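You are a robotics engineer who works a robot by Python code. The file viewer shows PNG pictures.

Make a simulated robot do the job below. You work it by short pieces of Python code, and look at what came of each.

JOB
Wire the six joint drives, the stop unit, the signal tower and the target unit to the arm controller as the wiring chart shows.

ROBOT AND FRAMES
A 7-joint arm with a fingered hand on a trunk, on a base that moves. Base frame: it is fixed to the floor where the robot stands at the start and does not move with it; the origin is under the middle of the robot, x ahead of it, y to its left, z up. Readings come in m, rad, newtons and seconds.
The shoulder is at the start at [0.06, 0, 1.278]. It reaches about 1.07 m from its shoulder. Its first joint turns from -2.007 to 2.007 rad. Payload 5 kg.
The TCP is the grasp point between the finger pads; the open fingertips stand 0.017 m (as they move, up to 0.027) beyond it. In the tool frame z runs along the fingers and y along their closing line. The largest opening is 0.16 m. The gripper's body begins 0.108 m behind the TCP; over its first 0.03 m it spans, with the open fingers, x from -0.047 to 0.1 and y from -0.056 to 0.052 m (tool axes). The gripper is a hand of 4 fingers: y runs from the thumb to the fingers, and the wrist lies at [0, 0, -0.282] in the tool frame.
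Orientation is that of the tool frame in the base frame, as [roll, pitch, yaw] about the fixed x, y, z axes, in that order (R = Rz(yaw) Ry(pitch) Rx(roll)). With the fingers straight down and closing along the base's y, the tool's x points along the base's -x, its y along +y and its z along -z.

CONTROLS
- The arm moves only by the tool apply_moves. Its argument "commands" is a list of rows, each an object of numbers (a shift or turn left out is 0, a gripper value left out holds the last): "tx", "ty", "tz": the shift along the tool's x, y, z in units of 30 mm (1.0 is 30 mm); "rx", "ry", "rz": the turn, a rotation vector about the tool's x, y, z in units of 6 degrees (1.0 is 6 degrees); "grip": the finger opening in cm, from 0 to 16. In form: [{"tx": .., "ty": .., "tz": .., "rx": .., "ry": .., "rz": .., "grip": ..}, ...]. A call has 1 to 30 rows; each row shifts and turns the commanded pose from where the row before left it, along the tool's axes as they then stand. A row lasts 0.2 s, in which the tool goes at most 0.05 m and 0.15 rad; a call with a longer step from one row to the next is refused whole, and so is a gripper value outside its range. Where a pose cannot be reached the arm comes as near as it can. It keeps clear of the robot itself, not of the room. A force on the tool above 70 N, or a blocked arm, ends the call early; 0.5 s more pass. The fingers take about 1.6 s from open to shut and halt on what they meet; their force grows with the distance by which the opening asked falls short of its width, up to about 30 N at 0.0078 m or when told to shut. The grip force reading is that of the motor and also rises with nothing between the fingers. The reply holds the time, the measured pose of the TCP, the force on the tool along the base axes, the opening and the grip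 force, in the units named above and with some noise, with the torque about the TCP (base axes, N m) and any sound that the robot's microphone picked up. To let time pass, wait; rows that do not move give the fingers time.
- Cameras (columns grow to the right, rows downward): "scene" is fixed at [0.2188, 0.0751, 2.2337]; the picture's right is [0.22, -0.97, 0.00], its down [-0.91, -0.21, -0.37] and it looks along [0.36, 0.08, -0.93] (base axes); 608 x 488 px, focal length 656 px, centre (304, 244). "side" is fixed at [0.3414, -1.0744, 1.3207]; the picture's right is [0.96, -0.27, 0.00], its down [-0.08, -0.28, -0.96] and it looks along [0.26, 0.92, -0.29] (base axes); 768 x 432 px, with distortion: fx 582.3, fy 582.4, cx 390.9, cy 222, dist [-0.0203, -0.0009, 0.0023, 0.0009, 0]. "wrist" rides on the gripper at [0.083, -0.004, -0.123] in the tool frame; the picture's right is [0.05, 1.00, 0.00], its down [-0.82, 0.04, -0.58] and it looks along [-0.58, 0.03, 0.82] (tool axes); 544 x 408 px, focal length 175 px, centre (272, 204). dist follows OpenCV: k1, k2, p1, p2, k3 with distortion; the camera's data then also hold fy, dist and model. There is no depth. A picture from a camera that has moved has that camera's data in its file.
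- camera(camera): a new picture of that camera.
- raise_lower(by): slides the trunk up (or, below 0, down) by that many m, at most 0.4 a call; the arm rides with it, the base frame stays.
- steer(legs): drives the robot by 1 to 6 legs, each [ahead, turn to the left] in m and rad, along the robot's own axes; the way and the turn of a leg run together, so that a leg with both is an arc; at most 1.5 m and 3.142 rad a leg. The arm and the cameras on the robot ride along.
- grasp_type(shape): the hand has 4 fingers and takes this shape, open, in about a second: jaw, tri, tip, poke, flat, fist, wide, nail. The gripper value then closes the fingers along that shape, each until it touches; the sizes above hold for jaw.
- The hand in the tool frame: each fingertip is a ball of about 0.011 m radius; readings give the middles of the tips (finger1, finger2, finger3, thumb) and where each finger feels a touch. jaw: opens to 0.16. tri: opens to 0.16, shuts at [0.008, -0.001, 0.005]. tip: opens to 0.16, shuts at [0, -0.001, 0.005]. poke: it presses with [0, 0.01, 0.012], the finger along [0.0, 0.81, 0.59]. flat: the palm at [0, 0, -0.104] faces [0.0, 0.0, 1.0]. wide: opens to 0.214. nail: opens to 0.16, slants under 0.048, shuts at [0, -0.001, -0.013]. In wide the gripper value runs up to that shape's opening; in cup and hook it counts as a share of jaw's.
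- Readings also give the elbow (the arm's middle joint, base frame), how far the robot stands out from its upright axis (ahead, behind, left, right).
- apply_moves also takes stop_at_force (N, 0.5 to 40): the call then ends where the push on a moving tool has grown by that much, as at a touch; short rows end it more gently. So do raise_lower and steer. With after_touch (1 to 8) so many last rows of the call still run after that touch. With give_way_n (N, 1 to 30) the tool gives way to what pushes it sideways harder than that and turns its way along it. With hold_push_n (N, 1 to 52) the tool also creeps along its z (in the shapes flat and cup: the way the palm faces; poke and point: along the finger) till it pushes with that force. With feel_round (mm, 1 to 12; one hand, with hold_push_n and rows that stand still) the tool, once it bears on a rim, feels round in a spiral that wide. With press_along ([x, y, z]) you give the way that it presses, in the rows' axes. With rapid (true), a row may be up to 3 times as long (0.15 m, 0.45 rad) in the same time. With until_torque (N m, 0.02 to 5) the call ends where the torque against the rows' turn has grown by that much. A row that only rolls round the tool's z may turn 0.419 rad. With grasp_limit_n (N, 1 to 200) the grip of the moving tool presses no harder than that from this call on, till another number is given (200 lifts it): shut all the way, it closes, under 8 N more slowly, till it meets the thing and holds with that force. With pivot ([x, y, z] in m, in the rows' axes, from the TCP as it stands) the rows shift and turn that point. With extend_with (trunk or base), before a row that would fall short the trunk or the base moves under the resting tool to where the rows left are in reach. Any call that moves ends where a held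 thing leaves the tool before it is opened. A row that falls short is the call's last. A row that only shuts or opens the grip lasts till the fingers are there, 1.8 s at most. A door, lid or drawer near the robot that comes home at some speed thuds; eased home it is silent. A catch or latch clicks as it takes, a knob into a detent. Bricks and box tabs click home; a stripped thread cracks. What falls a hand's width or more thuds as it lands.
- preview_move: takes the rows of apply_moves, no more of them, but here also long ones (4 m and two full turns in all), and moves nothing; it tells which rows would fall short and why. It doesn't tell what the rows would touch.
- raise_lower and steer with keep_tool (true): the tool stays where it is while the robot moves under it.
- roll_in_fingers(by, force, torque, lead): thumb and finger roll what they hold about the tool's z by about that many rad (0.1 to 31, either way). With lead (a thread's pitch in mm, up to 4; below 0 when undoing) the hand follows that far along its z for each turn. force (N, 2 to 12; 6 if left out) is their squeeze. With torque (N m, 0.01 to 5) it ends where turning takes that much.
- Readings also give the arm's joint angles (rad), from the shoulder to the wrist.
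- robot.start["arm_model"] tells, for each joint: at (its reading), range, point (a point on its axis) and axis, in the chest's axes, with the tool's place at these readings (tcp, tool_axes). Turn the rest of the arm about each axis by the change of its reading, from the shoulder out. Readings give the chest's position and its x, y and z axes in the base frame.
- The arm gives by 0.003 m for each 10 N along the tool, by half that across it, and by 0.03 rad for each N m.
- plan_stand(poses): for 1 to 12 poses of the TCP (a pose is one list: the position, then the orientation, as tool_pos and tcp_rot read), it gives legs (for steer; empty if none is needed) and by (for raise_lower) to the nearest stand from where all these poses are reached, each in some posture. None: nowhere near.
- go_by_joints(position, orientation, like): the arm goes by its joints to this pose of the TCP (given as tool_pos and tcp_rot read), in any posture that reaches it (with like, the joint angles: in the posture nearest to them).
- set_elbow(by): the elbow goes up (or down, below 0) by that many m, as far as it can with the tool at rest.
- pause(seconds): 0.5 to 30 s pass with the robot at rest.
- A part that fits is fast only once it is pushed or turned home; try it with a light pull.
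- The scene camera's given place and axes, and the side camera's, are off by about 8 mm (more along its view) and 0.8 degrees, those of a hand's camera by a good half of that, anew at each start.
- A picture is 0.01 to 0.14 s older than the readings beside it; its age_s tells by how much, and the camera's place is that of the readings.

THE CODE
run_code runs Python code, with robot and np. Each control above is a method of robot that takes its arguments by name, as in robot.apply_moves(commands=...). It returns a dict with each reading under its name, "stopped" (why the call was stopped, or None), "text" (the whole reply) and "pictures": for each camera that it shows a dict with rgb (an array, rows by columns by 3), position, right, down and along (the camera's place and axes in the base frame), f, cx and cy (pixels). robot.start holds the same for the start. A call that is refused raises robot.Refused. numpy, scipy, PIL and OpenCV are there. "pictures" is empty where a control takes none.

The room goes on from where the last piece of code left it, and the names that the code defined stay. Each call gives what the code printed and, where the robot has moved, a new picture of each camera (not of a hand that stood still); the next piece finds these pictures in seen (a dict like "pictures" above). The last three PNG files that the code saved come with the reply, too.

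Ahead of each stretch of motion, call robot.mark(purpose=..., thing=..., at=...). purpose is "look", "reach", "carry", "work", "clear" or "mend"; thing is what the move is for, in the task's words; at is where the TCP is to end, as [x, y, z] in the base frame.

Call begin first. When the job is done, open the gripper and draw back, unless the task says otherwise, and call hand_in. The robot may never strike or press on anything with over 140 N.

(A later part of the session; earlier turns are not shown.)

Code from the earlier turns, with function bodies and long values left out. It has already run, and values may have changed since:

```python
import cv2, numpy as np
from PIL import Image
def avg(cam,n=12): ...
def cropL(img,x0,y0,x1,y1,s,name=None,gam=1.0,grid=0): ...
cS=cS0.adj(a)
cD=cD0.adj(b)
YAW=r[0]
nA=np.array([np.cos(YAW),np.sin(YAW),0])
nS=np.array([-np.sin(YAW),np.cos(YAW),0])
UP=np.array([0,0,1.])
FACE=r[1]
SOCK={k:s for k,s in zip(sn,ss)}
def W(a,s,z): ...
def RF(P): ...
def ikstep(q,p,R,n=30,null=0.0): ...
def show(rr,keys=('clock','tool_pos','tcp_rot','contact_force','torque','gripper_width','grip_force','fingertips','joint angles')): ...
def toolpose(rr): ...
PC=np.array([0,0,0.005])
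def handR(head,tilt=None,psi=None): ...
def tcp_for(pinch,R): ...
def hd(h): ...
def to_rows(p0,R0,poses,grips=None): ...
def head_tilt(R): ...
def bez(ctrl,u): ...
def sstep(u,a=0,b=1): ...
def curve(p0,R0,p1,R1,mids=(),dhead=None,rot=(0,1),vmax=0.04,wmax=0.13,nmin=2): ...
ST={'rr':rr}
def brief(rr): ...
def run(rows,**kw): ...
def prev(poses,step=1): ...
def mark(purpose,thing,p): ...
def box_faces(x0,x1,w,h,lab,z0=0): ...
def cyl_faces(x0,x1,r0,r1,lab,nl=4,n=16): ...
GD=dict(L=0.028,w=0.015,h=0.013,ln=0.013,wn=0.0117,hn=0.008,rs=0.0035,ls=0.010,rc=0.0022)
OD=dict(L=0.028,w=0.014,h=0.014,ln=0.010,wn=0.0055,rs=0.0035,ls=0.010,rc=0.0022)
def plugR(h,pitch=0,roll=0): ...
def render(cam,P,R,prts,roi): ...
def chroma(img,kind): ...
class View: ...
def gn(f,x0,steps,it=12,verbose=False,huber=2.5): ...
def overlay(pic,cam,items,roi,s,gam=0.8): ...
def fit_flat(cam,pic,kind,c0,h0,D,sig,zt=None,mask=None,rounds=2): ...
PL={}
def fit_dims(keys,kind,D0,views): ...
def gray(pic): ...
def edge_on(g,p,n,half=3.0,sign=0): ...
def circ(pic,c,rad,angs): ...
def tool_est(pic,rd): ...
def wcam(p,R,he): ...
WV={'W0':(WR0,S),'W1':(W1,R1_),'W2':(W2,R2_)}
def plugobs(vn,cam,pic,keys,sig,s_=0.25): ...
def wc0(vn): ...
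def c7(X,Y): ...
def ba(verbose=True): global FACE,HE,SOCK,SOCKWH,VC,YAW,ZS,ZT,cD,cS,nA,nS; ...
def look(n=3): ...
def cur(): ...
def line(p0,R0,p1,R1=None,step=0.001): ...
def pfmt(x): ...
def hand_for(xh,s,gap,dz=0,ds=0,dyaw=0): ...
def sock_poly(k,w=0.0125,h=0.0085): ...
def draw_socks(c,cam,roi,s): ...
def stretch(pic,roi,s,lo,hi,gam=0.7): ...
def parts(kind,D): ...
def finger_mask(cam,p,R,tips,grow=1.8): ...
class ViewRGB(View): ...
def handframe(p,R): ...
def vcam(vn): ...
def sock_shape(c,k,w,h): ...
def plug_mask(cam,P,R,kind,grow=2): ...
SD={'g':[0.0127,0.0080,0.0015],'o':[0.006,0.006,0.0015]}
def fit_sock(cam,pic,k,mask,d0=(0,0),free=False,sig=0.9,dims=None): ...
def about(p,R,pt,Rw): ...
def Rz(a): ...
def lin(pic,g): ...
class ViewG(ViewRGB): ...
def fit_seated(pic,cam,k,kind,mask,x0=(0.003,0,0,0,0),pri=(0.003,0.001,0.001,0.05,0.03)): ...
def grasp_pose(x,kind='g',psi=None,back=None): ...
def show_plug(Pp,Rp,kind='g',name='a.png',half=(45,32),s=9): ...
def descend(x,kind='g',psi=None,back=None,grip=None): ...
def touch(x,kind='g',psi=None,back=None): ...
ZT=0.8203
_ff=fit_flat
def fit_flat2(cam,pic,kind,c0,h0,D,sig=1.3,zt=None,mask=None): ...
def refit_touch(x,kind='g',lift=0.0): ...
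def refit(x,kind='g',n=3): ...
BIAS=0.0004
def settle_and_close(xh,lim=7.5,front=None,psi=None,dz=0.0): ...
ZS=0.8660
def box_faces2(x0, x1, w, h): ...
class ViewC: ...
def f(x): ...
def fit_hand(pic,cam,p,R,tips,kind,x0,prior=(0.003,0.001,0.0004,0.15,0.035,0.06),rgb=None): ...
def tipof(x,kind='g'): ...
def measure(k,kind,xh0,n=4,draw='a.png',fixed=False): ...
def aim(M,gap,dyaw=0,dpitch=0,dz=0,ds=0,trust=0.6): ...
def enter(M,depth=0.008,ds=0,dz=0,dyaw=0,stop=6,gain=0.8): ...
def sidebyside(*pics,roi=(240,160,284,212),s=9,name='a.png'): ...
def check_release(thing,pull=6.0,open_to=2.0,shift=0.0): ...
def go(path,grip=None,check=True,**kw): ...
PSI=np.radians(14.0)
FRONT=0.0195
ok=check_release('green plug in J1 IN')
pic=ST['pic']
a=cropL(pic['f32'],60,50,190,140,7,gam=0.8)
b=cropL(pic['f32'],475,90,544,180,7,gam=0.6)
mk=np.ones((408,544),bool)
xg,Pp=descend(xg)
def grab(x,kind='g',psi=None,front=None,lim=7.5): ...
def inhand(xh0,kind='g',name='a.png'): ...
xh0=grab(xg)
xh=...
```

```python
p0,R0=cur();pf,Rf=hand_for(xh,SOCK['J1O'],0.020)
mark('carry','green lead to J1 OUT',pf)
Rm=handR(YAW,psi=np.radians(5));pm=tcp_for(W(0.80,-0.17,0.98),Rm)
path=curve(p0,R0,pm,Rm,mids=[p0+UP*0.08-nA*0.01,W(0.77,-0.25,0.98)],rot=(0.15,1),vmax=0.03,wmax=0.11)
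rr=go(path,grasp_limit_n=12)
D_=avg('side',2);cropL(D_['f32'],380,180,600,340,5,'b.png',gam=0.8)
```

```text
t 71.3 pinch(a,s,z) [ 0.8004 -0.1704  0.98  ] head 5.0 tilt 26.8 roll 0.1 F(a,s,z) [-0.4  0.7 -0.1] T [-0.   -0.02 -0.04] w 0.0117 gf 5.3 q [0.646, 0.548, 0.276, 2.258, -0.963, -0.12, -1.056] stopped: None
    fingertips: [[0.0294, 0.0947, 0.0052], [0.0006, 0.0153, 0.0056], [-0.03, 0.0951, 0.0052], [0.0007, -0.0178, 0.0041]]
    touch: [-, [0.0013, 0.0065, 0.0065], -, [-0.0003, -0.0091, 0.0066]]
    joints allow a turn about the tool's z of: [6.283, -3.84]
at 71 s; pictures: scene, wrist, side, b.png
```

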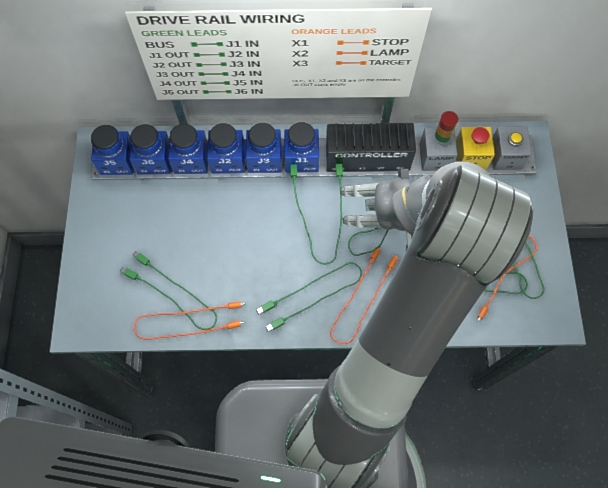

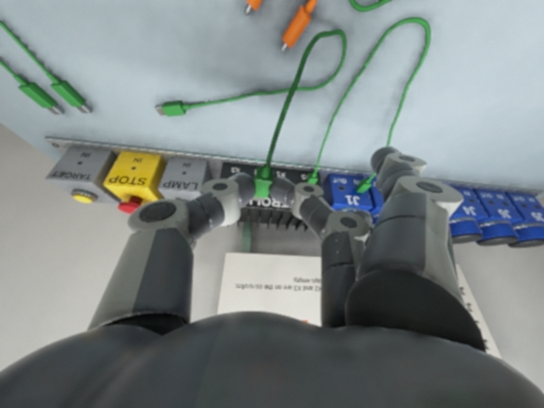

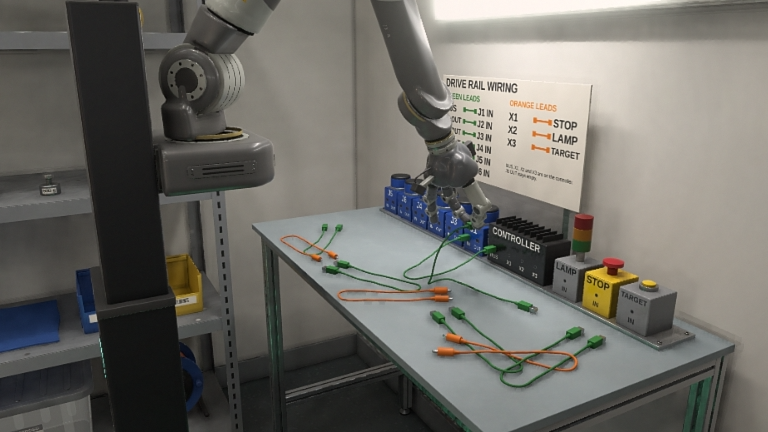

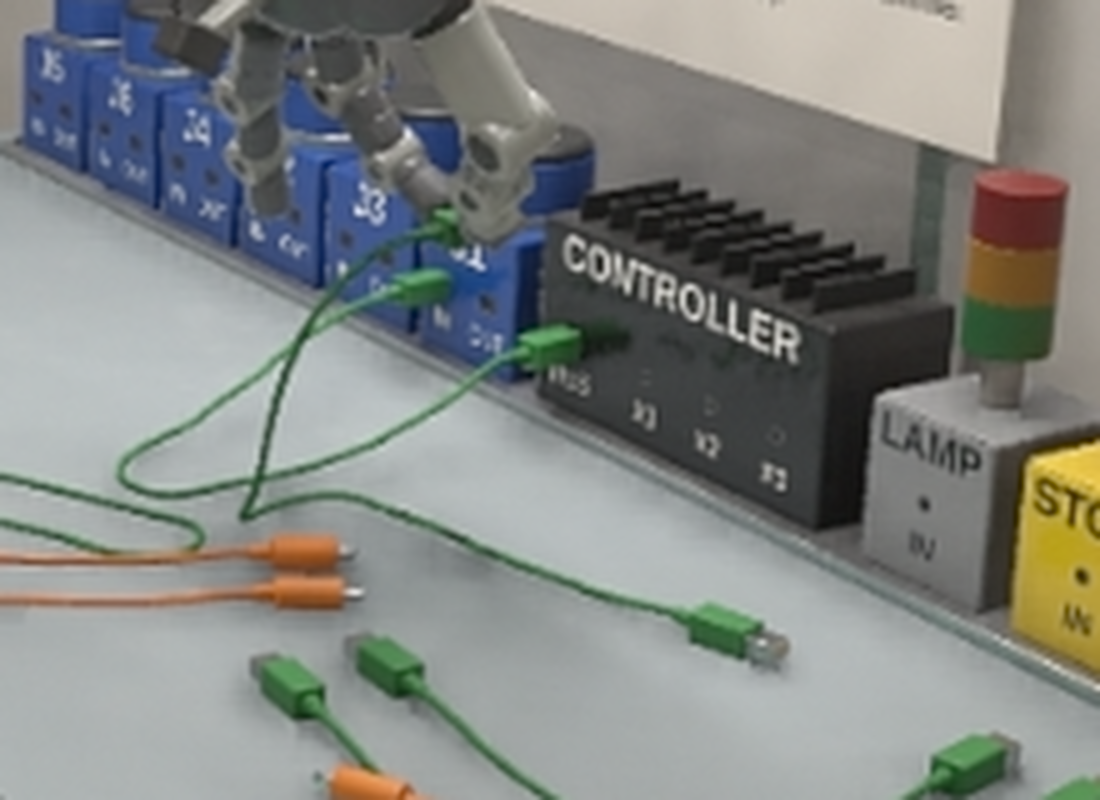

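```python
p0,R0=cur();xh[3]=np.radians(-10);pf,Rf=hand_for(xh,SOCK['J1O'],0.020)
path=curve(p0,R0,pf,Rf,mids=[W(0.66,-0.12,0.95),W(0.62,0.0,0.90),pf-nA*0.08+UP*0.025],rot=(0,0.7),vmax=0.03)
for p,R in path[::3]: print(RF(p+R@PC))
rr=go(path,grasp_limit_n=20)
M=measure('J1O','g',xh)
D_=avg('side',2);cropL(D_['f32'],380,200,560,330,5,'b.png',gam=0.8)
```

```text
[ 0.7887 -0.1659  0.9775]
[ 0.7218 -0.1241  0.9536]
[ 0.7005 -0.0519  0.9184]
[ 0.774  -0.0118  0.897 ]
[ 0.8611 -0.0032  0.8836]
PREVIEW would fall short: row 6 (row 6: joint 4 at its end (1 is at the shoulder); short by 0.019 m and 0.0 rad; another posture of the arm reaches the last pose; with extend_with the robot looks for a place from which the rows are in reach)
fingertips at the last pose, as now bent (base frame): [[0.809, 0.282, 0.862], [0.866, 0.221, 0.874], [0.858, 0.304, 0.889], [0.878, 0.19, 0.876]]
hand fwd 18.4 left -3.2 up -8.9 mm, yaw -8.3 pitch 1.5 roll 2.6 tip [30.2 -4.9 -8.5] 0.89
sock d [0.34 0.42] +- [0.08 0.07] 0.42 | socket - tip (a,s,z) mm [ 117.07  168.64 -105.19] plug yaw -3.4 pitch 1.3 roll 2.7 idle gap 118.5 thumb gap 134.6
at 71 s; pictures: scene, wrist, side, a.png, b.png
```

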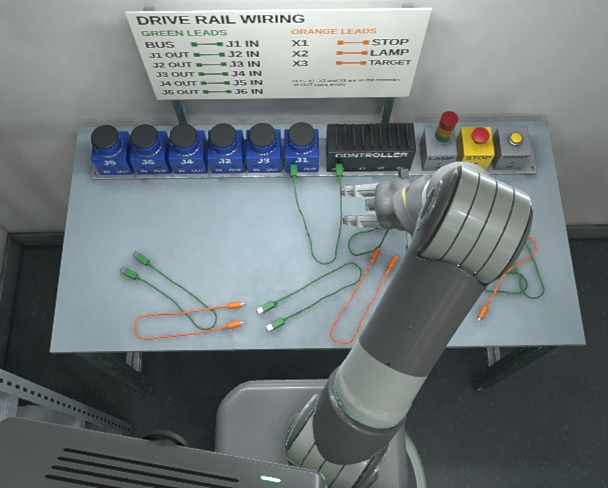

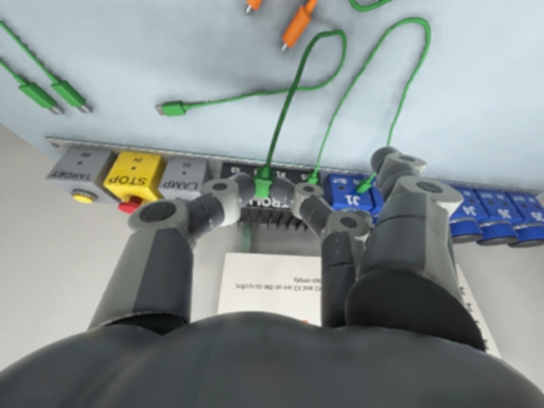

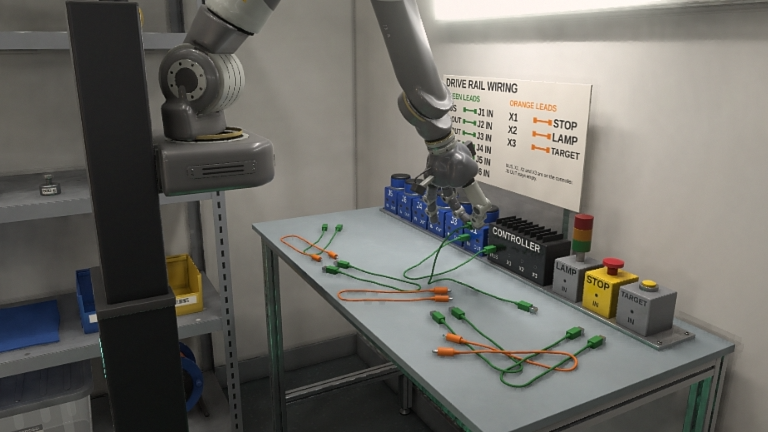

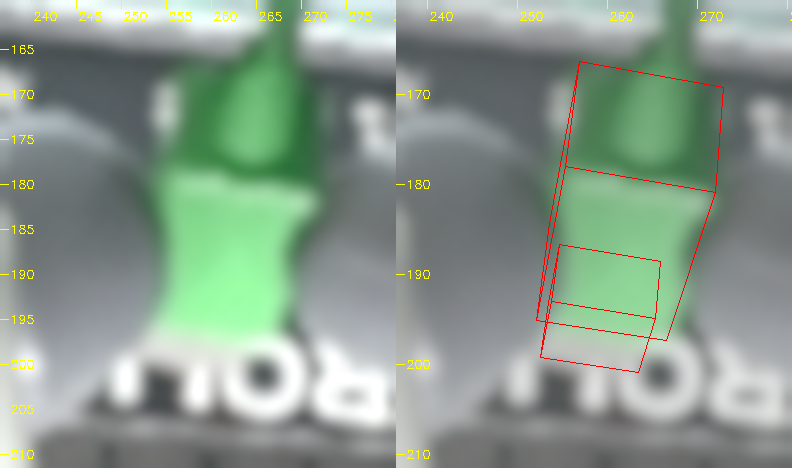

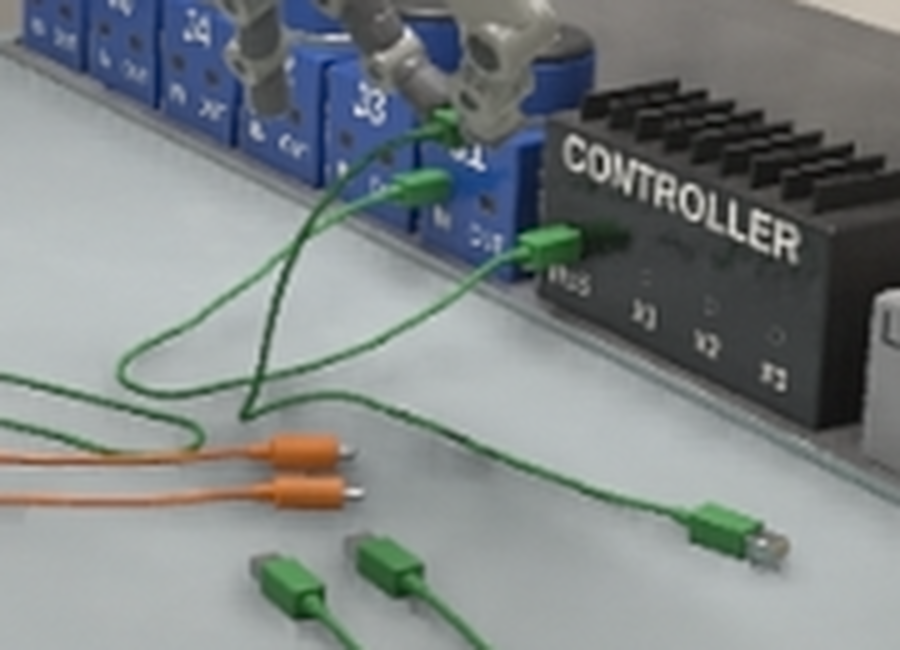

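```python
xh=M['x'];p0,R0=cur();pf,Rf=hand_for(np.r_[xh[:4],0,0],SOCK['J1O'],0.020)
path=curve(p0,R0,pf,Rf,mids=[W(0.73,-0.12,0.94),W(0.70,0.0,0.895),pf-nA*0.08+UP*0.025],rot=(0,0.7),vmax=0.03)
rr=go(path,grasp_limit_n=20)
if rr is not None:
    M=measure('J1O','g',xh)
    D_=avg('side',2);cropL(D_['f32'],380,200,560,330,5,'b.png',gam=0.8)
```

```text
t 74.4 pinch(a,s,z) [ 0.8964 -0.0034  0.8749] head 8.8 tilt 27.0 roll 0.0 F(a,s,z) [ 0.4 -0.6  0. ] T [ 0.02 -0.    0.03] w 0.0096 gf 8.6 q [-0.014, 0.873, -0.005, 1.988, -0.286, -0.229, -1.299] stopped: None
    fingertips: [[0.0299, 0.095, 0.0049], [0.0006, 0.0153, 0.0056], [-0.0298, 0.0943, 0.005], [0.0007, -0.0178, 0.0041]]
    touch: [-, [0.0003, 0.0077, 0.0066], -, [0.0008, -0.0077, 0.0085]]
    joints allow a turn about the tool's z of: [6.283, -3.665]
hand fwd 18.0 left -2.4 up -9.4 mm, yaw -7.1 pitch 0.3 roll 2.7 tip [29.9 -3.9 -9.3] 0.99
sock d [-1.28  0.99] +- [0.02 0.02] 1.26 | socket - tip (a,s,z) mm [20.81 -1.33  1.26] plug yaw 1.4 pitch 0.4 roll 2.6 idle gap 28.1 thumb gap 36.9
at 74 s; pictures: scene, wrist, side, a.png, b.png
```

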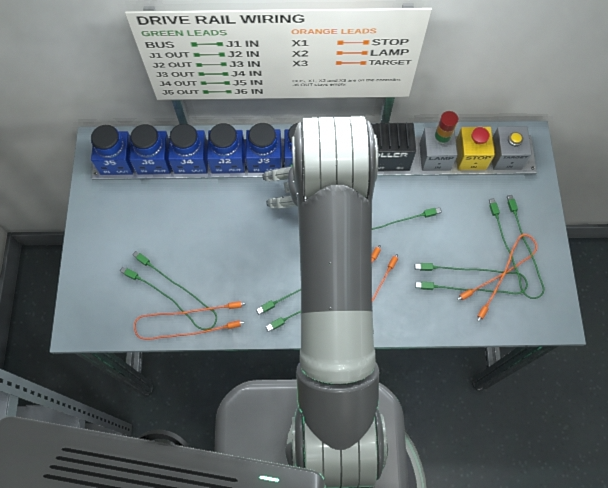

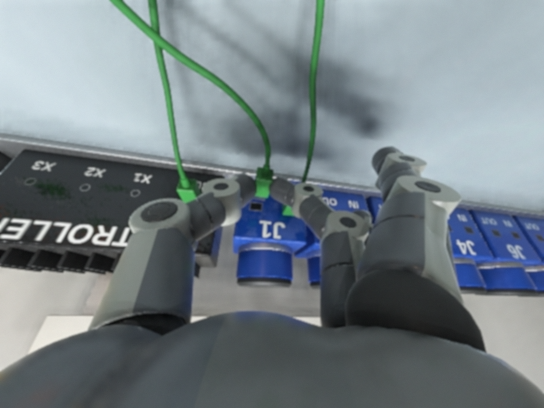

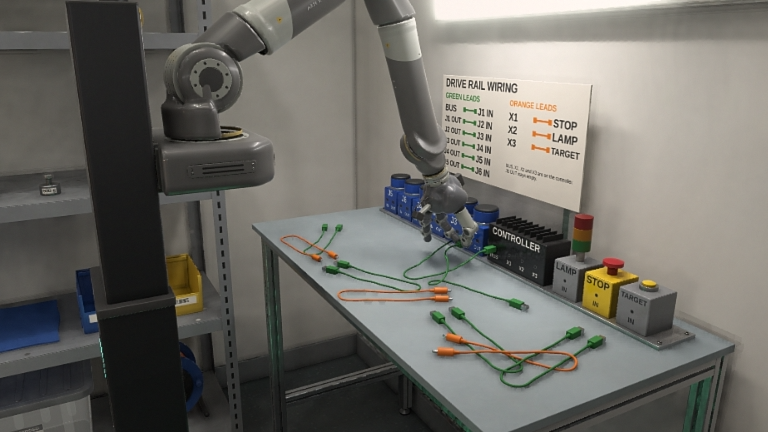

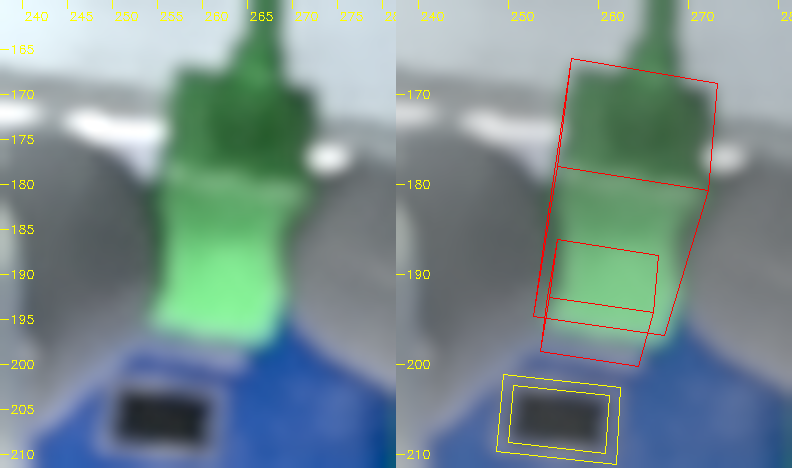

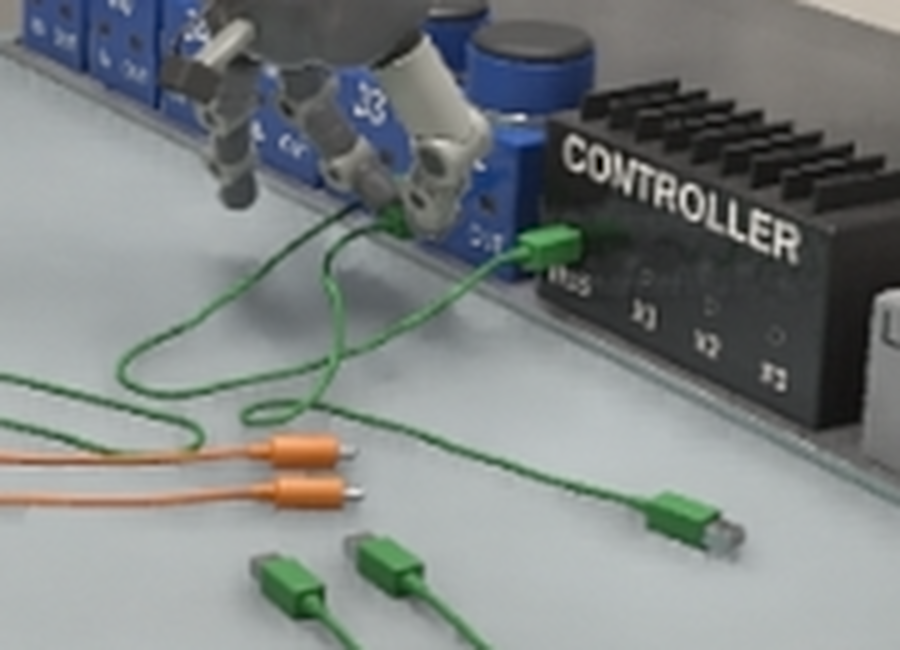

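```python
def approach(M,k,kind='g',gap=0.005,dyaw=np.radians(2.0)):
    p0,R0=cur();p1,R1=aim(M,gap,dyaw=dyaw)
    run(to_rows(p0,R0,curve(p0,R0,p1,R1,vmax=0.007,nmin=3)))
    return measure(k,kind,M['x'],fixed=True)
mark('work','green plug into J1 OUT',cur()[0]+nA*0.032)
M=approach(M,'J1O')
if np.abs(M['off'][1:]).max()<0.0012:
    pic0=ST['pic'];rr=enter(M,depth=0.0095,stop=7);sidebyside(pic0,ST['pic'],name='b.png')
```

```text
t 75.6 pinch(a,s,z) [ 0.9112 -0.0053  0.8758] head 9.2 tilt 26.7 roll -1.4 F(a,s,z) [-0.6 -0.5  0.7] T [0.02 0.05 0.01] w 0.0095 gf 9.4 q [-0.035, 0.887, -0.021, 1.937, -0.3, -0.182, -1.309] stopped: None
    fingertips: [[0.0299, 0.095, 0.0049], [0.0006, 0.0153, 0.0056], [-0.0298, 0.0943, 0.005], [0.0007, -0.0178, 0.0041]]
    touch: [-, [0.0011, 0.0072, 0.0073], -, [0.0009, -0.0082, 0.0073]]
    joints allow a turn about the tool's z of: [6.283, -3.665]
hand fwd 18.3 left -2.5 up -9.5 mm, yaw -7.5 pitch -0.3 roll 1.6 tip [30.2 -4.1 -9.6] 1.14
sock d [-1.47  0.22] +- [0.08 0.09] 0.93 | socket - tip (a,s,z) mm [ 5.67  0.25 -0.25] plug yaw 1.6 pitch -0.1 roll 0.6 idle gap 13.9 thumb gap 21.8
t 77.8 pinch(a,s,z) [ 0.9192 -0.0065  0.876 ] head 9.2 tilt 26.7 roll -1.4 F(a,s,z) [-0.3  0.9 -1. ] T [ 0.04  0.02 -0.04] w 0.0062 gf 20.2 q [-0.028, 0.892, -0.014, 1.918, -0.311, -0.164, -1.311] stopped: stopped in row 8: the force on the tool changed by as much as was asked; the commanded pose now lies on the row's line, as far along as the tool got
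    fingertips: [[0.0299, 0.095, 0.0049], [0.0001, 0.0058, 0.0023], [-0.0298, 0.0943, 0.005], [0.0001, -0.011, 0.0012]]
    joints allow a turn about the tool's z of: [6.283, -3.665]
    stopped in row 8: the force on the tool changed by as much as was asked; the commanded pose now lies on the row's line, as far along as the tool got
depth about 1.6 mm
at 78 s; pictures: scene, wrist, side, a.png, b.png
```

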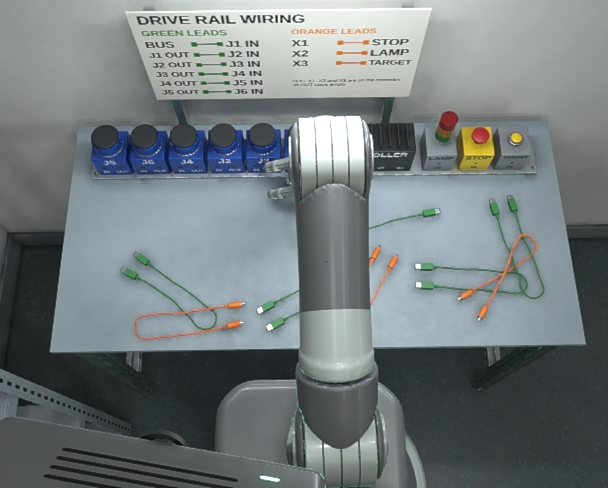

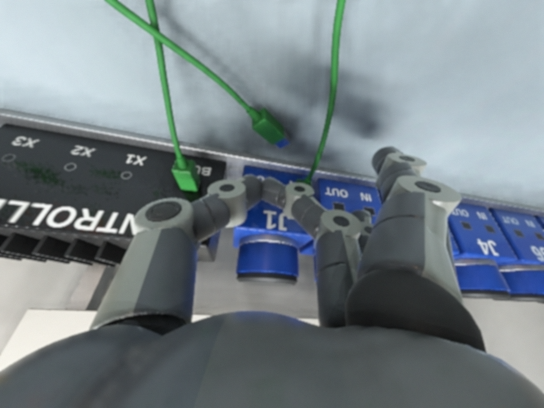

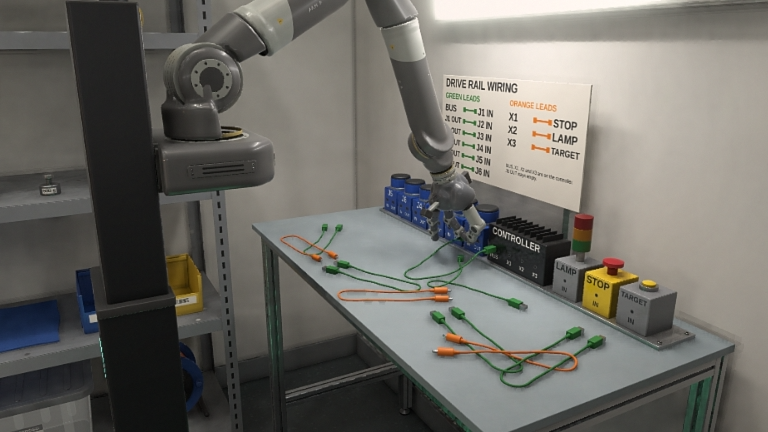

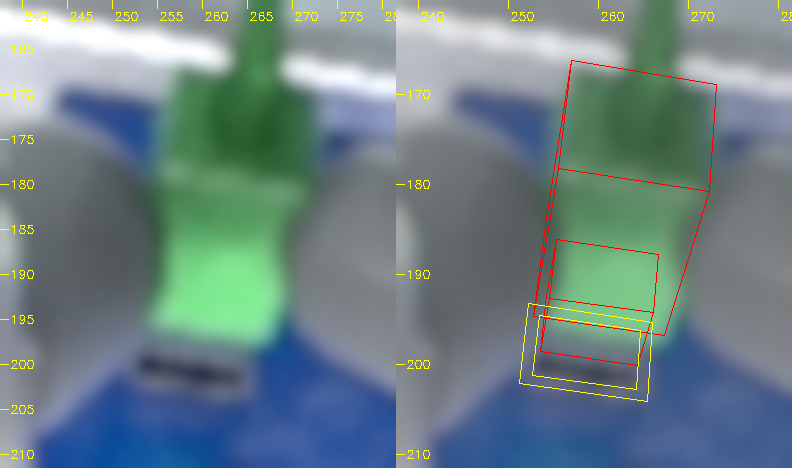

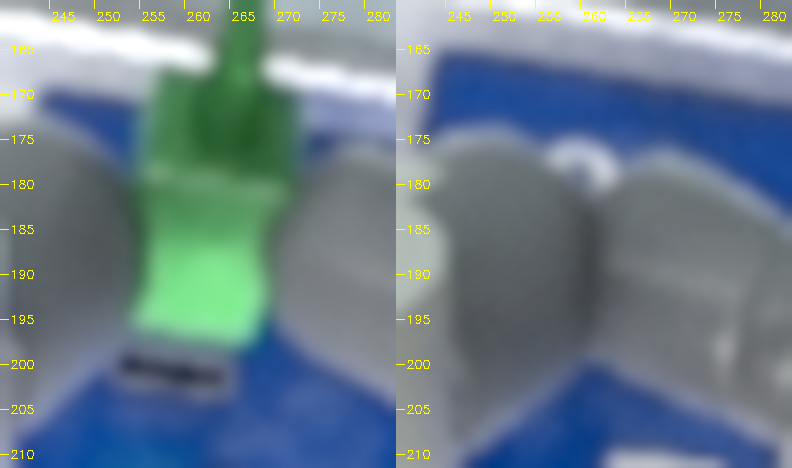

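```python
def find(pic,cam,uv,kind='g',heads=range(-180,180,20),sig=1.3,mask=None,zt=None):
    """fit a lying plug near a pixel, trying several headings"""
    D=GD if kind=='g' else OD;zt=ZT if zt is None else zt;c0=cam.onz(np.array(uv,float),zt+D['h']/2);best=[];pr=parts(kind,D)
    for h in heads:
        x,sd,e=_ff(cam,pic,kind,c0,YAW+np.radians(h),D,sig,zt=zt,mask=mask,rounds=1);best.append((e,x))
    best.sort(key=lambda t:t[0]);x=best[0][1];x,sd,e=_ff(cam,pic,kind,x,x[2],D,sig,zt=zt,mask=mask)
    print('found',RF(np.r_[x[:2],zt])[:2],'head %.1f'%np.degrees((x[2]-YAW+np.pi)%(2*np.pi)-np.pi),'err %.2f'%e);return x
def idle_reach(x,psi=None):
    pg,Rg=grasp_pose(x,psi=psi);return max(RF(pg+Rg@np.array(t))[0] for t in([0.03,0.124,-0.015],[-0.03,0.124,-0.015]))+0.0125
pic,cam=look()
xa=find(pic,cam,(268,127),heads=(20,45,70));xa,Pp=refit(xa);show_plug(Pp,plugR(xa[2]),half=(40,30),s=9)
S_=avg('scene',3);xb=find(S_,cS,(430,213),heads=(-80,-60),sig=1.0);print('idle reach',idle_reach(xb),[round(idle_reach(xb,np.radians(p_)),4) for p_ in(20,25,30,35)])
D_=avg('side',2);cropL(D_['f32'],400,230,540,320,6,'b.png',gam=0.8)
```

```text
found [ 0.8956 -0.009 ] head 55.9 err 1.75
plug [ 0.8956 -0.0083] head 53.8 err 1.24 front rel pinch [-12.8  12.  -49.9]
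found [ 0.8388 -0.2789] head -80.6 err 0.50
idle reach 0.9711702570847307 [np.float64(0.9671), np.float64(0.9627), np.float64(0.9574), np.float64(0.9513)]
at 78 s; pictures: a.png, b.png
```

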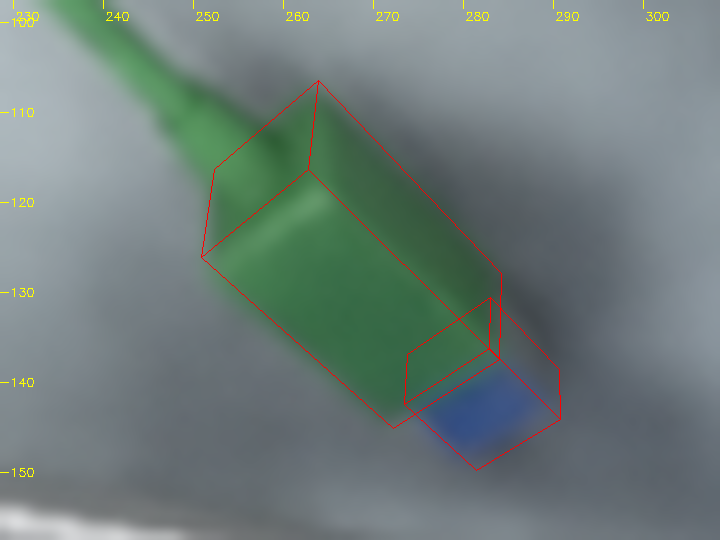

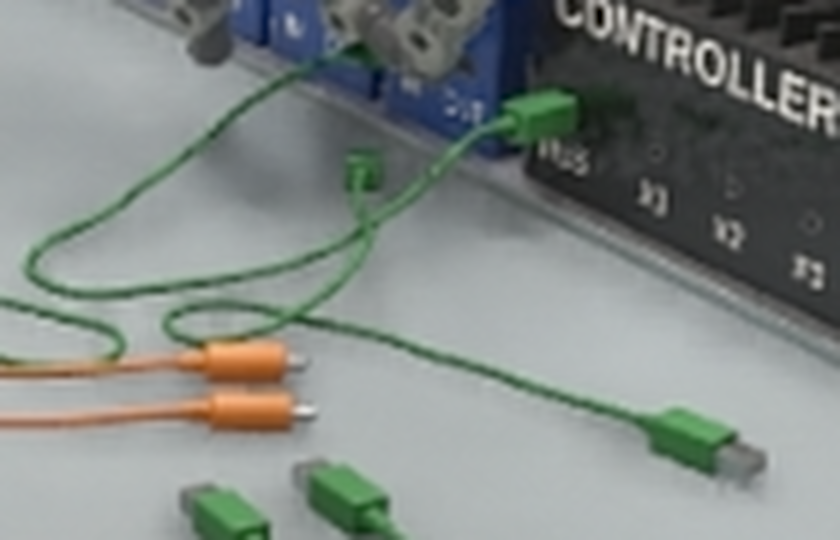

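```python
p,R,c=vcam('W2')
def onx(cam,uv,x):
    d=R.T@cam.ray(np.array(uv,float));o=R.T@(cam.C-p);return o+d*(x-o[0])/d[0]
for nm,uw,ud in(('thumb distal',(211.7,186),(397.9,239.4)),('thumb prox',(150,212),(386.3,226.3)),('finger distal',(317,189.5),(425.9,237.3)),('finger prox',(357,224),(427.8,220.5))):
    for hw in(0.011,0.0135,0.016): print(nm,hw,onx(c,uw,hw),onx(cD,ud,-hw))
for nm,ud in(('idle3 distal',(453.5,222)),('idle3 prox',(441,211.3))): print(nm,onx(cD,ud,-0.041))
for nm,uv in(('ctl top left',(328,152)),('ctl top right',(414.5,150.5)),('J1 top l',(284.7,157)),('J1 top r',(318,156)),('LAMP l',(426.5,155.6)),('LAMP r',(456.6,155)),('STOP l',(463.7,155)),('STOP r',(494,154.7)),('TARGET l',(501.4,154.7)),('TARGET r',(531,154.3))):
    d=cS.ray(np.array(uv,float));t=(FACE-cS.C@nA)/(d@nA);print(nm,RF(cS.C+d*t))
print('plate edge',RF(cS.onz(np.array([300,175.3]),ZT+0.005)))
```

```text
thumb distal 0.011 [ 0.011  -0.0371 -0.0138] [-0.011  -0.0345 -0.018 ]
thumb distal 0.0135 [ 0.0135 -0.0356 -0.0181] [-0.0135 -0.0358 -0.0177]
thumb distal 0.016 [ 0.016  -0.0341 -0.0224] [-0.016  -0.0372 -0.0175]
thumb prox 0.011 [ 0.011  -0.0634 -0.0465] [-0.011  -0.0568 -0.0525]
thumb prox 0.0135 [ 0.0135 -0.0609 -0.0495] [-0.0135 -0.0581 -0.0522]
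thumb prox 0.016 [ 0.016  -0.0584 -0.0526] [-0.016  -0.0594 -0.0518]
finger distal 0.011 [ 0.011   0.0413 -0.012 ] [-0.011   0.0403 -0.0121]
finger distal 0.0135 [ 0.0135  0.0399 -0.0164] [-0.0135  0.0388 -0.0118]
finger distal 0.016 [ 0.016   0.0384 -0.0207] [-0.016   0.0374 -0.0115]
finger prox 0.011 [ 0.011   0.0566 -0.05  ] [-0.011   0.0558 -0.0514]
finger prox 0.0135 [ 0.0135  0.0546 -0.053 ] [-0.0135  0.0543 -0.051 ]
finger prox 0.016 [ 0.016   0.0525 -0.0559] [-0.016   0.0528 -0.0507]
idle3 distal [-0.041   0.1067 -0.0342]
idle3 prox [-0.041   0.0791 -0.0642]
ctl top left [ 0.947  -0.0449  0.9271]
ctl top right [ 0.947  -0.2389  0.9289]
J1 top l [0.947  0.0526 0.9064]
J1 top r [ 0.947  -0.0229  0.9091]
LAMP l [ 0.947  -0.2702  0.9044]
LAMP r [ 0.947  -0.3386  0.9054]
STOP l [ 0.947  -0.3549  0.905 ]
STOP r [ 0.947  -0.4242  0.9046]
TARGET l [ 0.947  -0.4412  0.9042]
TARGET r [ 0.947  -0.5088  0.9043]
plate edge [0.9413 0.0182 0.8253]
at 78 s; pictures: none, as the robot has not moved
```

```python
SEATED=['BUS','J1I']
def hand_spheres(w=0.022,idle_bent=False):
    dw=(w-0.024)/2;out=[]
    def cap(nm,a,b,ra,rb):
        for t in np.linspace(0,1,7): out.append((nm,np.array(a)*(1-t)+np.array(b)*t,ra*(1-t)+rb*t))
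    def knuckle(nm,c,hw,r_):
        for sx in(-1,1):
            for an in np.arange(8)*np.pi/4: out.append((nm,np.array(c)+[sx*(hw-0.002),(r_-0.002)*np.cos(an),(r_-0.002)*np.sin(an)],0.002))
    t0=(0,-0.0249-dw,0.0032);t1=(0,-0.0357-dw*0.9,-0.018);t2=(0,-0.059-dw*0.6,-0.052);cap('thumb',t0,t1,.0125,.0125);cap('thumb',t1,t2,.0125,.0135);cap('thumb',t2,(0,-0.045,-0.1),.0135,.015);knuckle('thumbk1',t1,.0135,.013);knuckle('thumbk2',t2,.0155,.015)
    for sx in(-1,1): out.append(('thumbnail',np.array([sx*0.0067,-0.0272-dw,0.0178]),0.001))
    f0=(0,0.0222+dw,0.0061);f1=(0,0.041+dw*0.9,-0.012);f2=(0,0.056+dw*0.6,-0.051);cap('finger',f0,f1,.010,.010);cap('finger',f1,f2,.010,.011);cap('finger',f2,(0,0.04,-0.1),.011,.012);knuckle('fingerk1',f1,.011,.0105)
    for sx in(-1,1):
        i0,i1,i2=((0.094,0.005),(0.09,-0.021),(0.073,-0.059)) if idle_bent else ((0.124,-0.015),(0.107,-0.034),(0.079,-0.064))
        nm='idle_front' if sx<0 else 'idle_rear';cap(nm,(sx*.03,*i0),(sx*.03,*i1),.0105 if idle_bent else .012,.011);cap(nm,(sx*.03,*i1),(sx*.03,*i2),.011,.012);cap(nm,(sx*.03,*i2),(sx*.03,.04,-.1),.012,.012)
    out+=[('palm',np.array([0,0,-0.135]),0.053),('camera',np.array([0.089,0,-0.13]),0.02),('box',np.array([-0.055,0,-0.13]),0.025)]
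    return out
def obstacles():
    B=[('controller',FACE,FACE+.1,-.239,-.045,ZT,.945),('LAMP',FACE,FACE+.085,-.3395,-.2705,ZT,.905),('STOP',FACE,FACE+.085,-.4245,-.355,ZT,.935),('TARGET',FACE,FACE+.085,-.51,-.441,ZT,.915),('plate',.941,1.04,-.54,.51,ZT,ZT+.006),('tower',.972,1.008,-.324,-.288,.9,1.01),('chart',1.05,1.08,-.25,.42,.95,1.25)]
    for j in('J1','J3','J2','J4','J6','J5'):
        c_=(SOCK[j+'I']+SOCK[j+'O'])/2;B+=[(j,FACE,FACE+.08,c_-.039,c_+.039,ZT,.909),(j+'cap',FACE+.01,FACE+.07,c_-.03,c_+.03,.9,.95)]
    for k in SEATED: B+=[('plug '+k,FACE-.027,FACE,SOCK[k]-.007,SOCK[k]+.007,ZS-.0064,ZS+.0068),('relief '+k,FACE-.037,FACE,SOCK[k]-.003,SOCK[k]+.003,ZS-.003,ZS+.003)]
    return B
def clearance(p,R,w=0.022,idle_bent=False,top=3,skip=()):
    H=hand_spheres(w,idle_bent);C=np.array([h[1] for h in H])@R.T+p;C=np.column_stack([C@nA,C@nS,C[:,2]]);rad=np.array([h[2] for h in H]);out=[]
    for nm,*b in obstacles():
        if nm.split()[-1] in skip and nm.startswith(('plug','relief')): continue
        lo=np.array(b[0::2]);hi=np.array(b[1::2]);q=np.maximum(lo-C,C-hi);d=np.linalg.norm(np.maximum(q,0),axis=1)+np.minimum(q.max(1),0)-rad;i=d.argmin();out.append((round(float(d[i])*1000,1),H[i][0],nm))
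    return sorted(out)[:top]
def path_clear(path,**k): return min(clearance(p,R,top=1,**k)[0] for p,R in path)
for psi in(14,5,0,-5,-10,-15,-20):
    pg,Rg=grasp_pose(xa,psi=np.radians(psi),back=0.003);print(psi,clearance(pg,Rg),'on the way down',path_clear([(pg+UP*z,Rg) for z in np.arange(0,0.05,0.005)]))
for psi in(14,25,35,45):
    pg,Rg=grasp_pose(xb,psi=np.radians(psi));print('other',psi,clearance(pg,Rg,top=2))
pg,Rg=grasp_pose(xb,psi=np.radians(180),back=0.0);print('other reversed',clearance(pg,Rg,top=2))
```

```text
14 [(-7.6, 'thumbk2', 'controller'), (-2.2, 'thumbk2', 'plug BUS'), (1.7, 'thumbk2', 'relief BUS')] on the way down (-7.6, 'thumbk2', 'controller')
5 [(-5.6, 'thumbk2', 'plug BUS'), (-2.7, 'thumbk2', 'controller'), (-1.8, 'thumbk2', 'relief BUS')] on the way down (-5.6, 'thumbk2', 'plug BUS')
0 [(-4.9, 'thumb', 'plug BUS'), (-1.8, 'thumbk2', 'relief BUS'), (1.8, 'thumbk2', 'controller')] on the way down (-4.9, 'thumb', 'plug BUS')
-5 [(-6.6, 'thumb', 'plug BUS'), (-1.8, 'thumbk2', 'relief BUS'), (6.6, 'thumbk2', 'controller')] on the way down (-6.6, 'thumb', 'plug BUS')
-10 [(-5.2, 'thumb', 'plug BUS'), (-2.7, 'thumb', 'relief BUS'), (11.4, 'thumbk2', 'controller')] on the way down (-5.2, 'thumb', 'plug BUS')
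-15 [(-3.7, 'thumb', 'relief BUS'), (-1.7, 'thumb', 'plug BUS'), (16.4, 'thumbk2', 'controller')] on the way down (-3.7, 'thumb', 'relief BUS')
-20 [(-2.8, 'thumb', 'relief BUS'), (2.7, 'thumb', 'plug BUS'), (21.6, 'thumbk2', 'controller')] on the way down (-2.8, 'thumb', 'relief BUS')
other 14 [(-11.1, 'idle_front', 'controller'), (2.4, 'idle_rear', 'plate')]
other 25 [(-15.1, 'idle_front', 'controller'), (13.3, 'idle_rear', 'plate')]
other 35 [(-3.8, 'idle_front', 'controller'), (29.3, 'idle_front', 'plate')]
other 45 [(10.6, 'idle_front', 'controller'), (32.5, 'idle_front', 'plate')]
other reversed [(29.6, 'thumbk2', 'LAMP'), (49.1, 'palm', 'STOP')]
at 78 s; pictures: none, as the robot has not moved
```

```python
for psi in(-20,-25,-30):
  for back in(0.003,0.0,-0.003):
    pg,Rg=grasp_pose(xa,psi=np.radians(psi),back=back);print(psi,back,clearance(pg,Rg,w=0.027,top=2),path_clear([(pg+UP*z,Rg) for z in np.arange(0,0.05,0.005)],w=0.027))
for a_ in(0.86,0.85,0.84):
  for h in(30,45,55):
    xx=np.r_[W(a_,-0.005,0)[:2],YAW+np.radians(h)];pg,Rg=grasp_pose(xx);print(a_,h,clearance(pg,Rg,top=2))
```

```text
-20 0.003 [(-4.0, 'thumb', 'relief BUS'), (1.7, 'thumb', 'plug BUS')] (-4.0, 'thumb', 'relief BUS')
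-20 0.0 [(-3.4, 'thumb', 'relief BUS'), (0.1, 'thumb', 'plug BUS')] (-3.4, 'thumb', 'relief BUS')
-20 -0.003 [(-2.2, 'thumb', 'relief BUS'), (-1.1, 'thumb', 'plug BUS')] (-2.2, 'thumb', 'relief BUS')
-25 0.003 [(-1.7, 'thumb', 'relief BUS'), (5.9, 'thumb', 'plug BUS')] (-1.7, 'thumb', 'relief BUS')
-25 0.0 [(-1.5, 'thumb', 'relief BUS'), (4.7, 'thumb', 'plug BUS')] (-1.5, 'thumb', 'relief BUS')
-25 -0.003 [(-1.4, 'thumb', 'relief BUS'), (3.2, 'thumb', 'plug BUS')] (-1.4, 'thumb', 'relief BUS')
-30 0.003 [(1.9, 'thumb', 'relief BUS'), (10.0, 'thumbk1', 'plug BUS')] (1.9, 'thumb', 'relief BUS')
-30 0.0 [(1.6, 'thumb', 'relief BUS'), (9.0, 'thumb', 'plug BUS')] (1.6, 'thumb', 'relief BUS')
-30 -0.003 [(1.4, 'thumb', 'relief BUS'), (7.9, 'thumb', 'plug BUS')] (1.4, 'thumb', 'relief BUS')
0.86 30 [(20.5, 'thumbk2', 'relief BUS'), (25.9, 'thumbk2', 'plug BUS')]
0.86 45 [(12.1, 'thumbk2', 'relief BUS'), (17.5, 'thumb', 'plug BUS')]
0.86 55 [(3.2, 'thumbk2', 'relief BUS'), (10.4, 'thumbk2', 'plug BUS')]
0.85 30 [(28.2, 'thumbk2', 'relief BUS'), (35.2, 'thumbk2', 'plug BUS')]
0.85 45 [(20.0, 'thumb', 'relief BUS'), (25.3, 'thumbk2', 'plug BUS')]
0.85 55 [(11.2, 'thumbk2', 'relief BUS'), (19.4, 'thumb', 'plug BUS')]
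0.84 30 [(36.9, 'thumbk2', 'relief BUS'), (44.8, 'thumbk2', 'plug BUS')]
0.84 45 [(28.6, 'thumb', 'relief BUS'), (33.6, 'thumbk2', 'plug BUS')]
0.84 55 [(20.9, 'thumbk2', 'relief BUS'), (28.3, 'thumb', 'plug BUS')]
at 78 s; pictures: none, as the robot has not moved
```

```python
psi=np.radians(-30)
pg,Rg=grasp_pose(xa,psi=psi,back=0.0);p0,R0=cur()
mark('mend','dropped green plug',pg)
path=curve(p0,R0,pg+UP*0.005,Rg,mids=[p0-nA*0.025+UP*0.008,pg+UP*0.04],vmax=0.014,rot=(0.1,0.6))
print(path_clear(path,w=0.027))
rr=run(to_rows(p0,R0,path,[1.4]+[2.7]*(len(path)-1)),grasp_limit_n=200)
xa,Pp=refit(xa);show_plug(Pp,plugR(xa[2]),half=(55,35),s=7)
```

```text
(3.3, 'thumb', 'relief BUS')
t 79.8 pinch(a,s,z) [ 0.8966 -0.0072  0.8405] head 23.7 tilt 27.3 roll -0.1 F(a,s,z) [-0.4 -0.4 -0.4] T [ 0.03 -0.03 -0.03] w 0.0266 gf 0.1 q [0.197, 0.974, 0.148, 1.922, -0.574, -0.227, -1.419] stopped: None
    fingertips: [[0.0298, 0.1238, -0.014], [0.0001, 0.0248, 0.0058], [-0.0297, 0.1241, -0.0157], [0.0001, -0.0261, 0.0035]]
    joints allow a turn about the tool's z of: [6.283, -3.491]
plug [ 0.8975 -0.0067] head 56.7 err 1.95 front rel pinch [ 13.6   7.8 -14. ]
at 80 s; pictures: scene, wrist, side, a.png
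```

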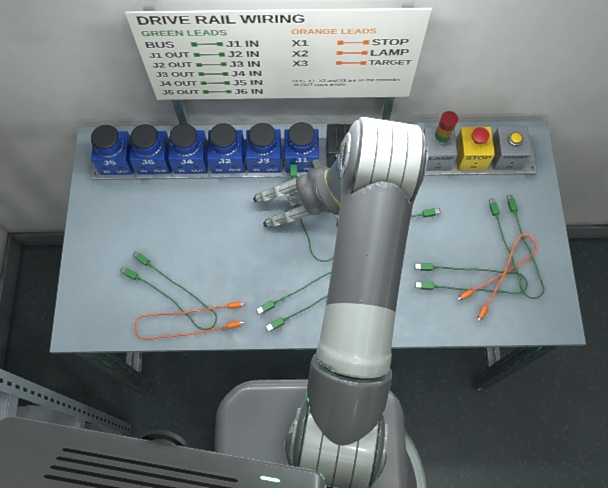

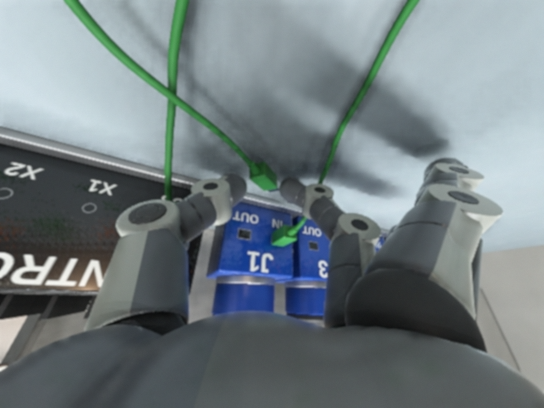

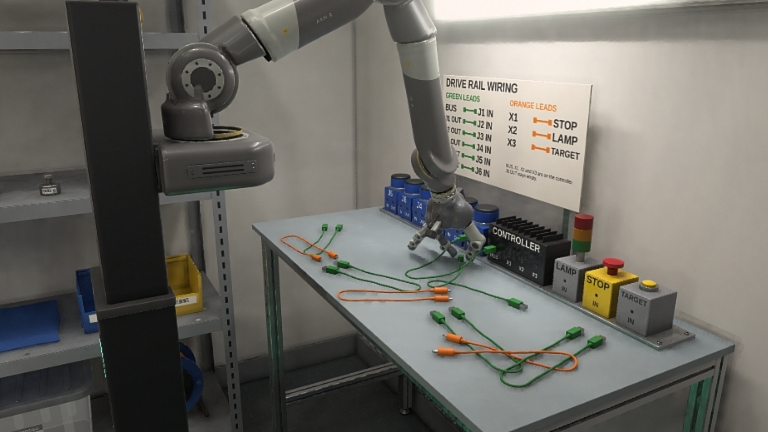

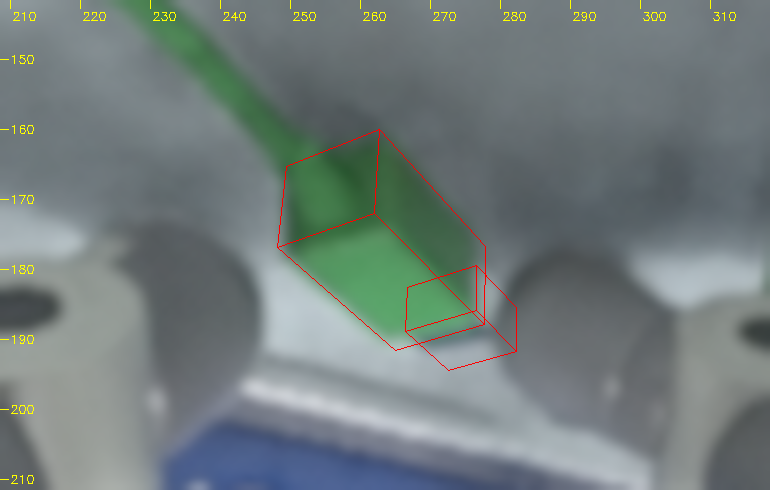

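```python
p0,R0=cur()
rr=run(to_rows(p0,R0,[(p0-UP*0.002,R0)]+line(p0-UP*0.002,R0,p0-UP*0.009,step=0.001)),stop_at_force=3)
rr=run([dict(grip=0.0),dict()],grasp_limit_n=6)
if 0.008<rr['gripper_width']<0.022:
    p0,R0=cur();p1=p0-nA*0.047+nS*0.004+UP*0.001
    mark('mend','dropped green plug',p1)
    path=curve(p0,R0,p1,R0,mids=[(p0+p1)/2+UP*0.008],vmax=0.012)
    rr=run(to_rows(p0,R0,path)+[dict(grip=2.5)])
    pic,cam=look();xa=find(pic,cam,(263,180),heads=(25,40,55),mask=finger_mask(cam,ST['p'],ST['R'],rr['fingertips']));xa,Pp=refit(xa);show_plug(Pp,plugR(xa[2]),half=(55,35),s=7)
```

```text
t 81.7 pinch(a,s,z) [ 0.8962 -0.0084  0.8356] head 23.6 tilt 27.2 roll -0.2 F(a,s,z) [-0.7  0.6  1.5] T [ 0.01 -0.02  0.01] w 0.0273 gf 0.1 q [0.19, 0.984, 0.141, 1.916, -0.569, -0.234, -1.417] stopped: stopped in row 7: the force on the tool changed by as much as was asked; the commanded pose now lies on the row's line, as far along as the tool got
    fingertips: [[0.0298, 0.1238, -0.014], [0.0001, 0.0248, 0.0058], [-0.0297, 0.1241, -0.0157], [0.0001, -0.0261, 0.0035]]
    touch: [-, -, -, [0.0073, -0.0286, 0.0186]]
    joints allow a turn about the tool's z of: [6.283, -3.491]
    stopped in row 7: the force on the tool changed by as much as was asked; the commanded pose now lies on the row's line, as far along as the tool got
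t 82.6 pinch(a,s,z) [ 0.8964 -0.0066  0.8366] head 23.8 tilt 27.2 roll -0.2 F(a,s,z) [-1.4 -0.6  1.1] T [0.02 0.01 0.01] w 0.0117 gf 6.1 q [0.188, 0.983, 0.14, 1.916, -0.567, -0.236, -1.417] stopped: None
    mean force: [-0.41, 0.0, 0.86]
    fingertips: [[0.0298, 0.1238, -0.014], [-0.0005, 0.0161, 0.0066], [-0.0297, 0.1241, -0.0157], [-0.0001, -0.0191, 0.0039]]
    touch: [-, [-0.0023, 0.0081, 0.0077], -, [0.0039, -0.0129, 0.008]]
    joints allow a turn about the tool's z of: [6.283, -3.491]
t 84.7 pinch(a,s,z) [ 0.8502 -0.0024  0.8374] head 23.5 tilt 27.1 roll -0.2 F(a,s,z) [0.1 0.1 0.8] T [ 0.01 -0.03 -0.01] w 0.0269 gf 0.1 q [0.122, 0.939, 0.065, 2.059, -0.463, -0.374, -1.415] stopped: None
    fingertips: [[0.0298, 0.1238, -0.014], [-0.0003, 0.0233, 0.0064], [-0.0302, 0.1255, -0.0148], [-0.0004, -0.0246, 0.0039]]
    joints allow a turn about the tool's z of: [6.283, -3.316]
found [ 0.8521 -0.0029] head 66.8 err 1.45
plug [ 0.8516 -0.003 ] head 64.8 err 1.74 front rel pinch [ 12.2   8.2 -11. ]
at 85 s; pictures: scene, wrist, side, a.png
```

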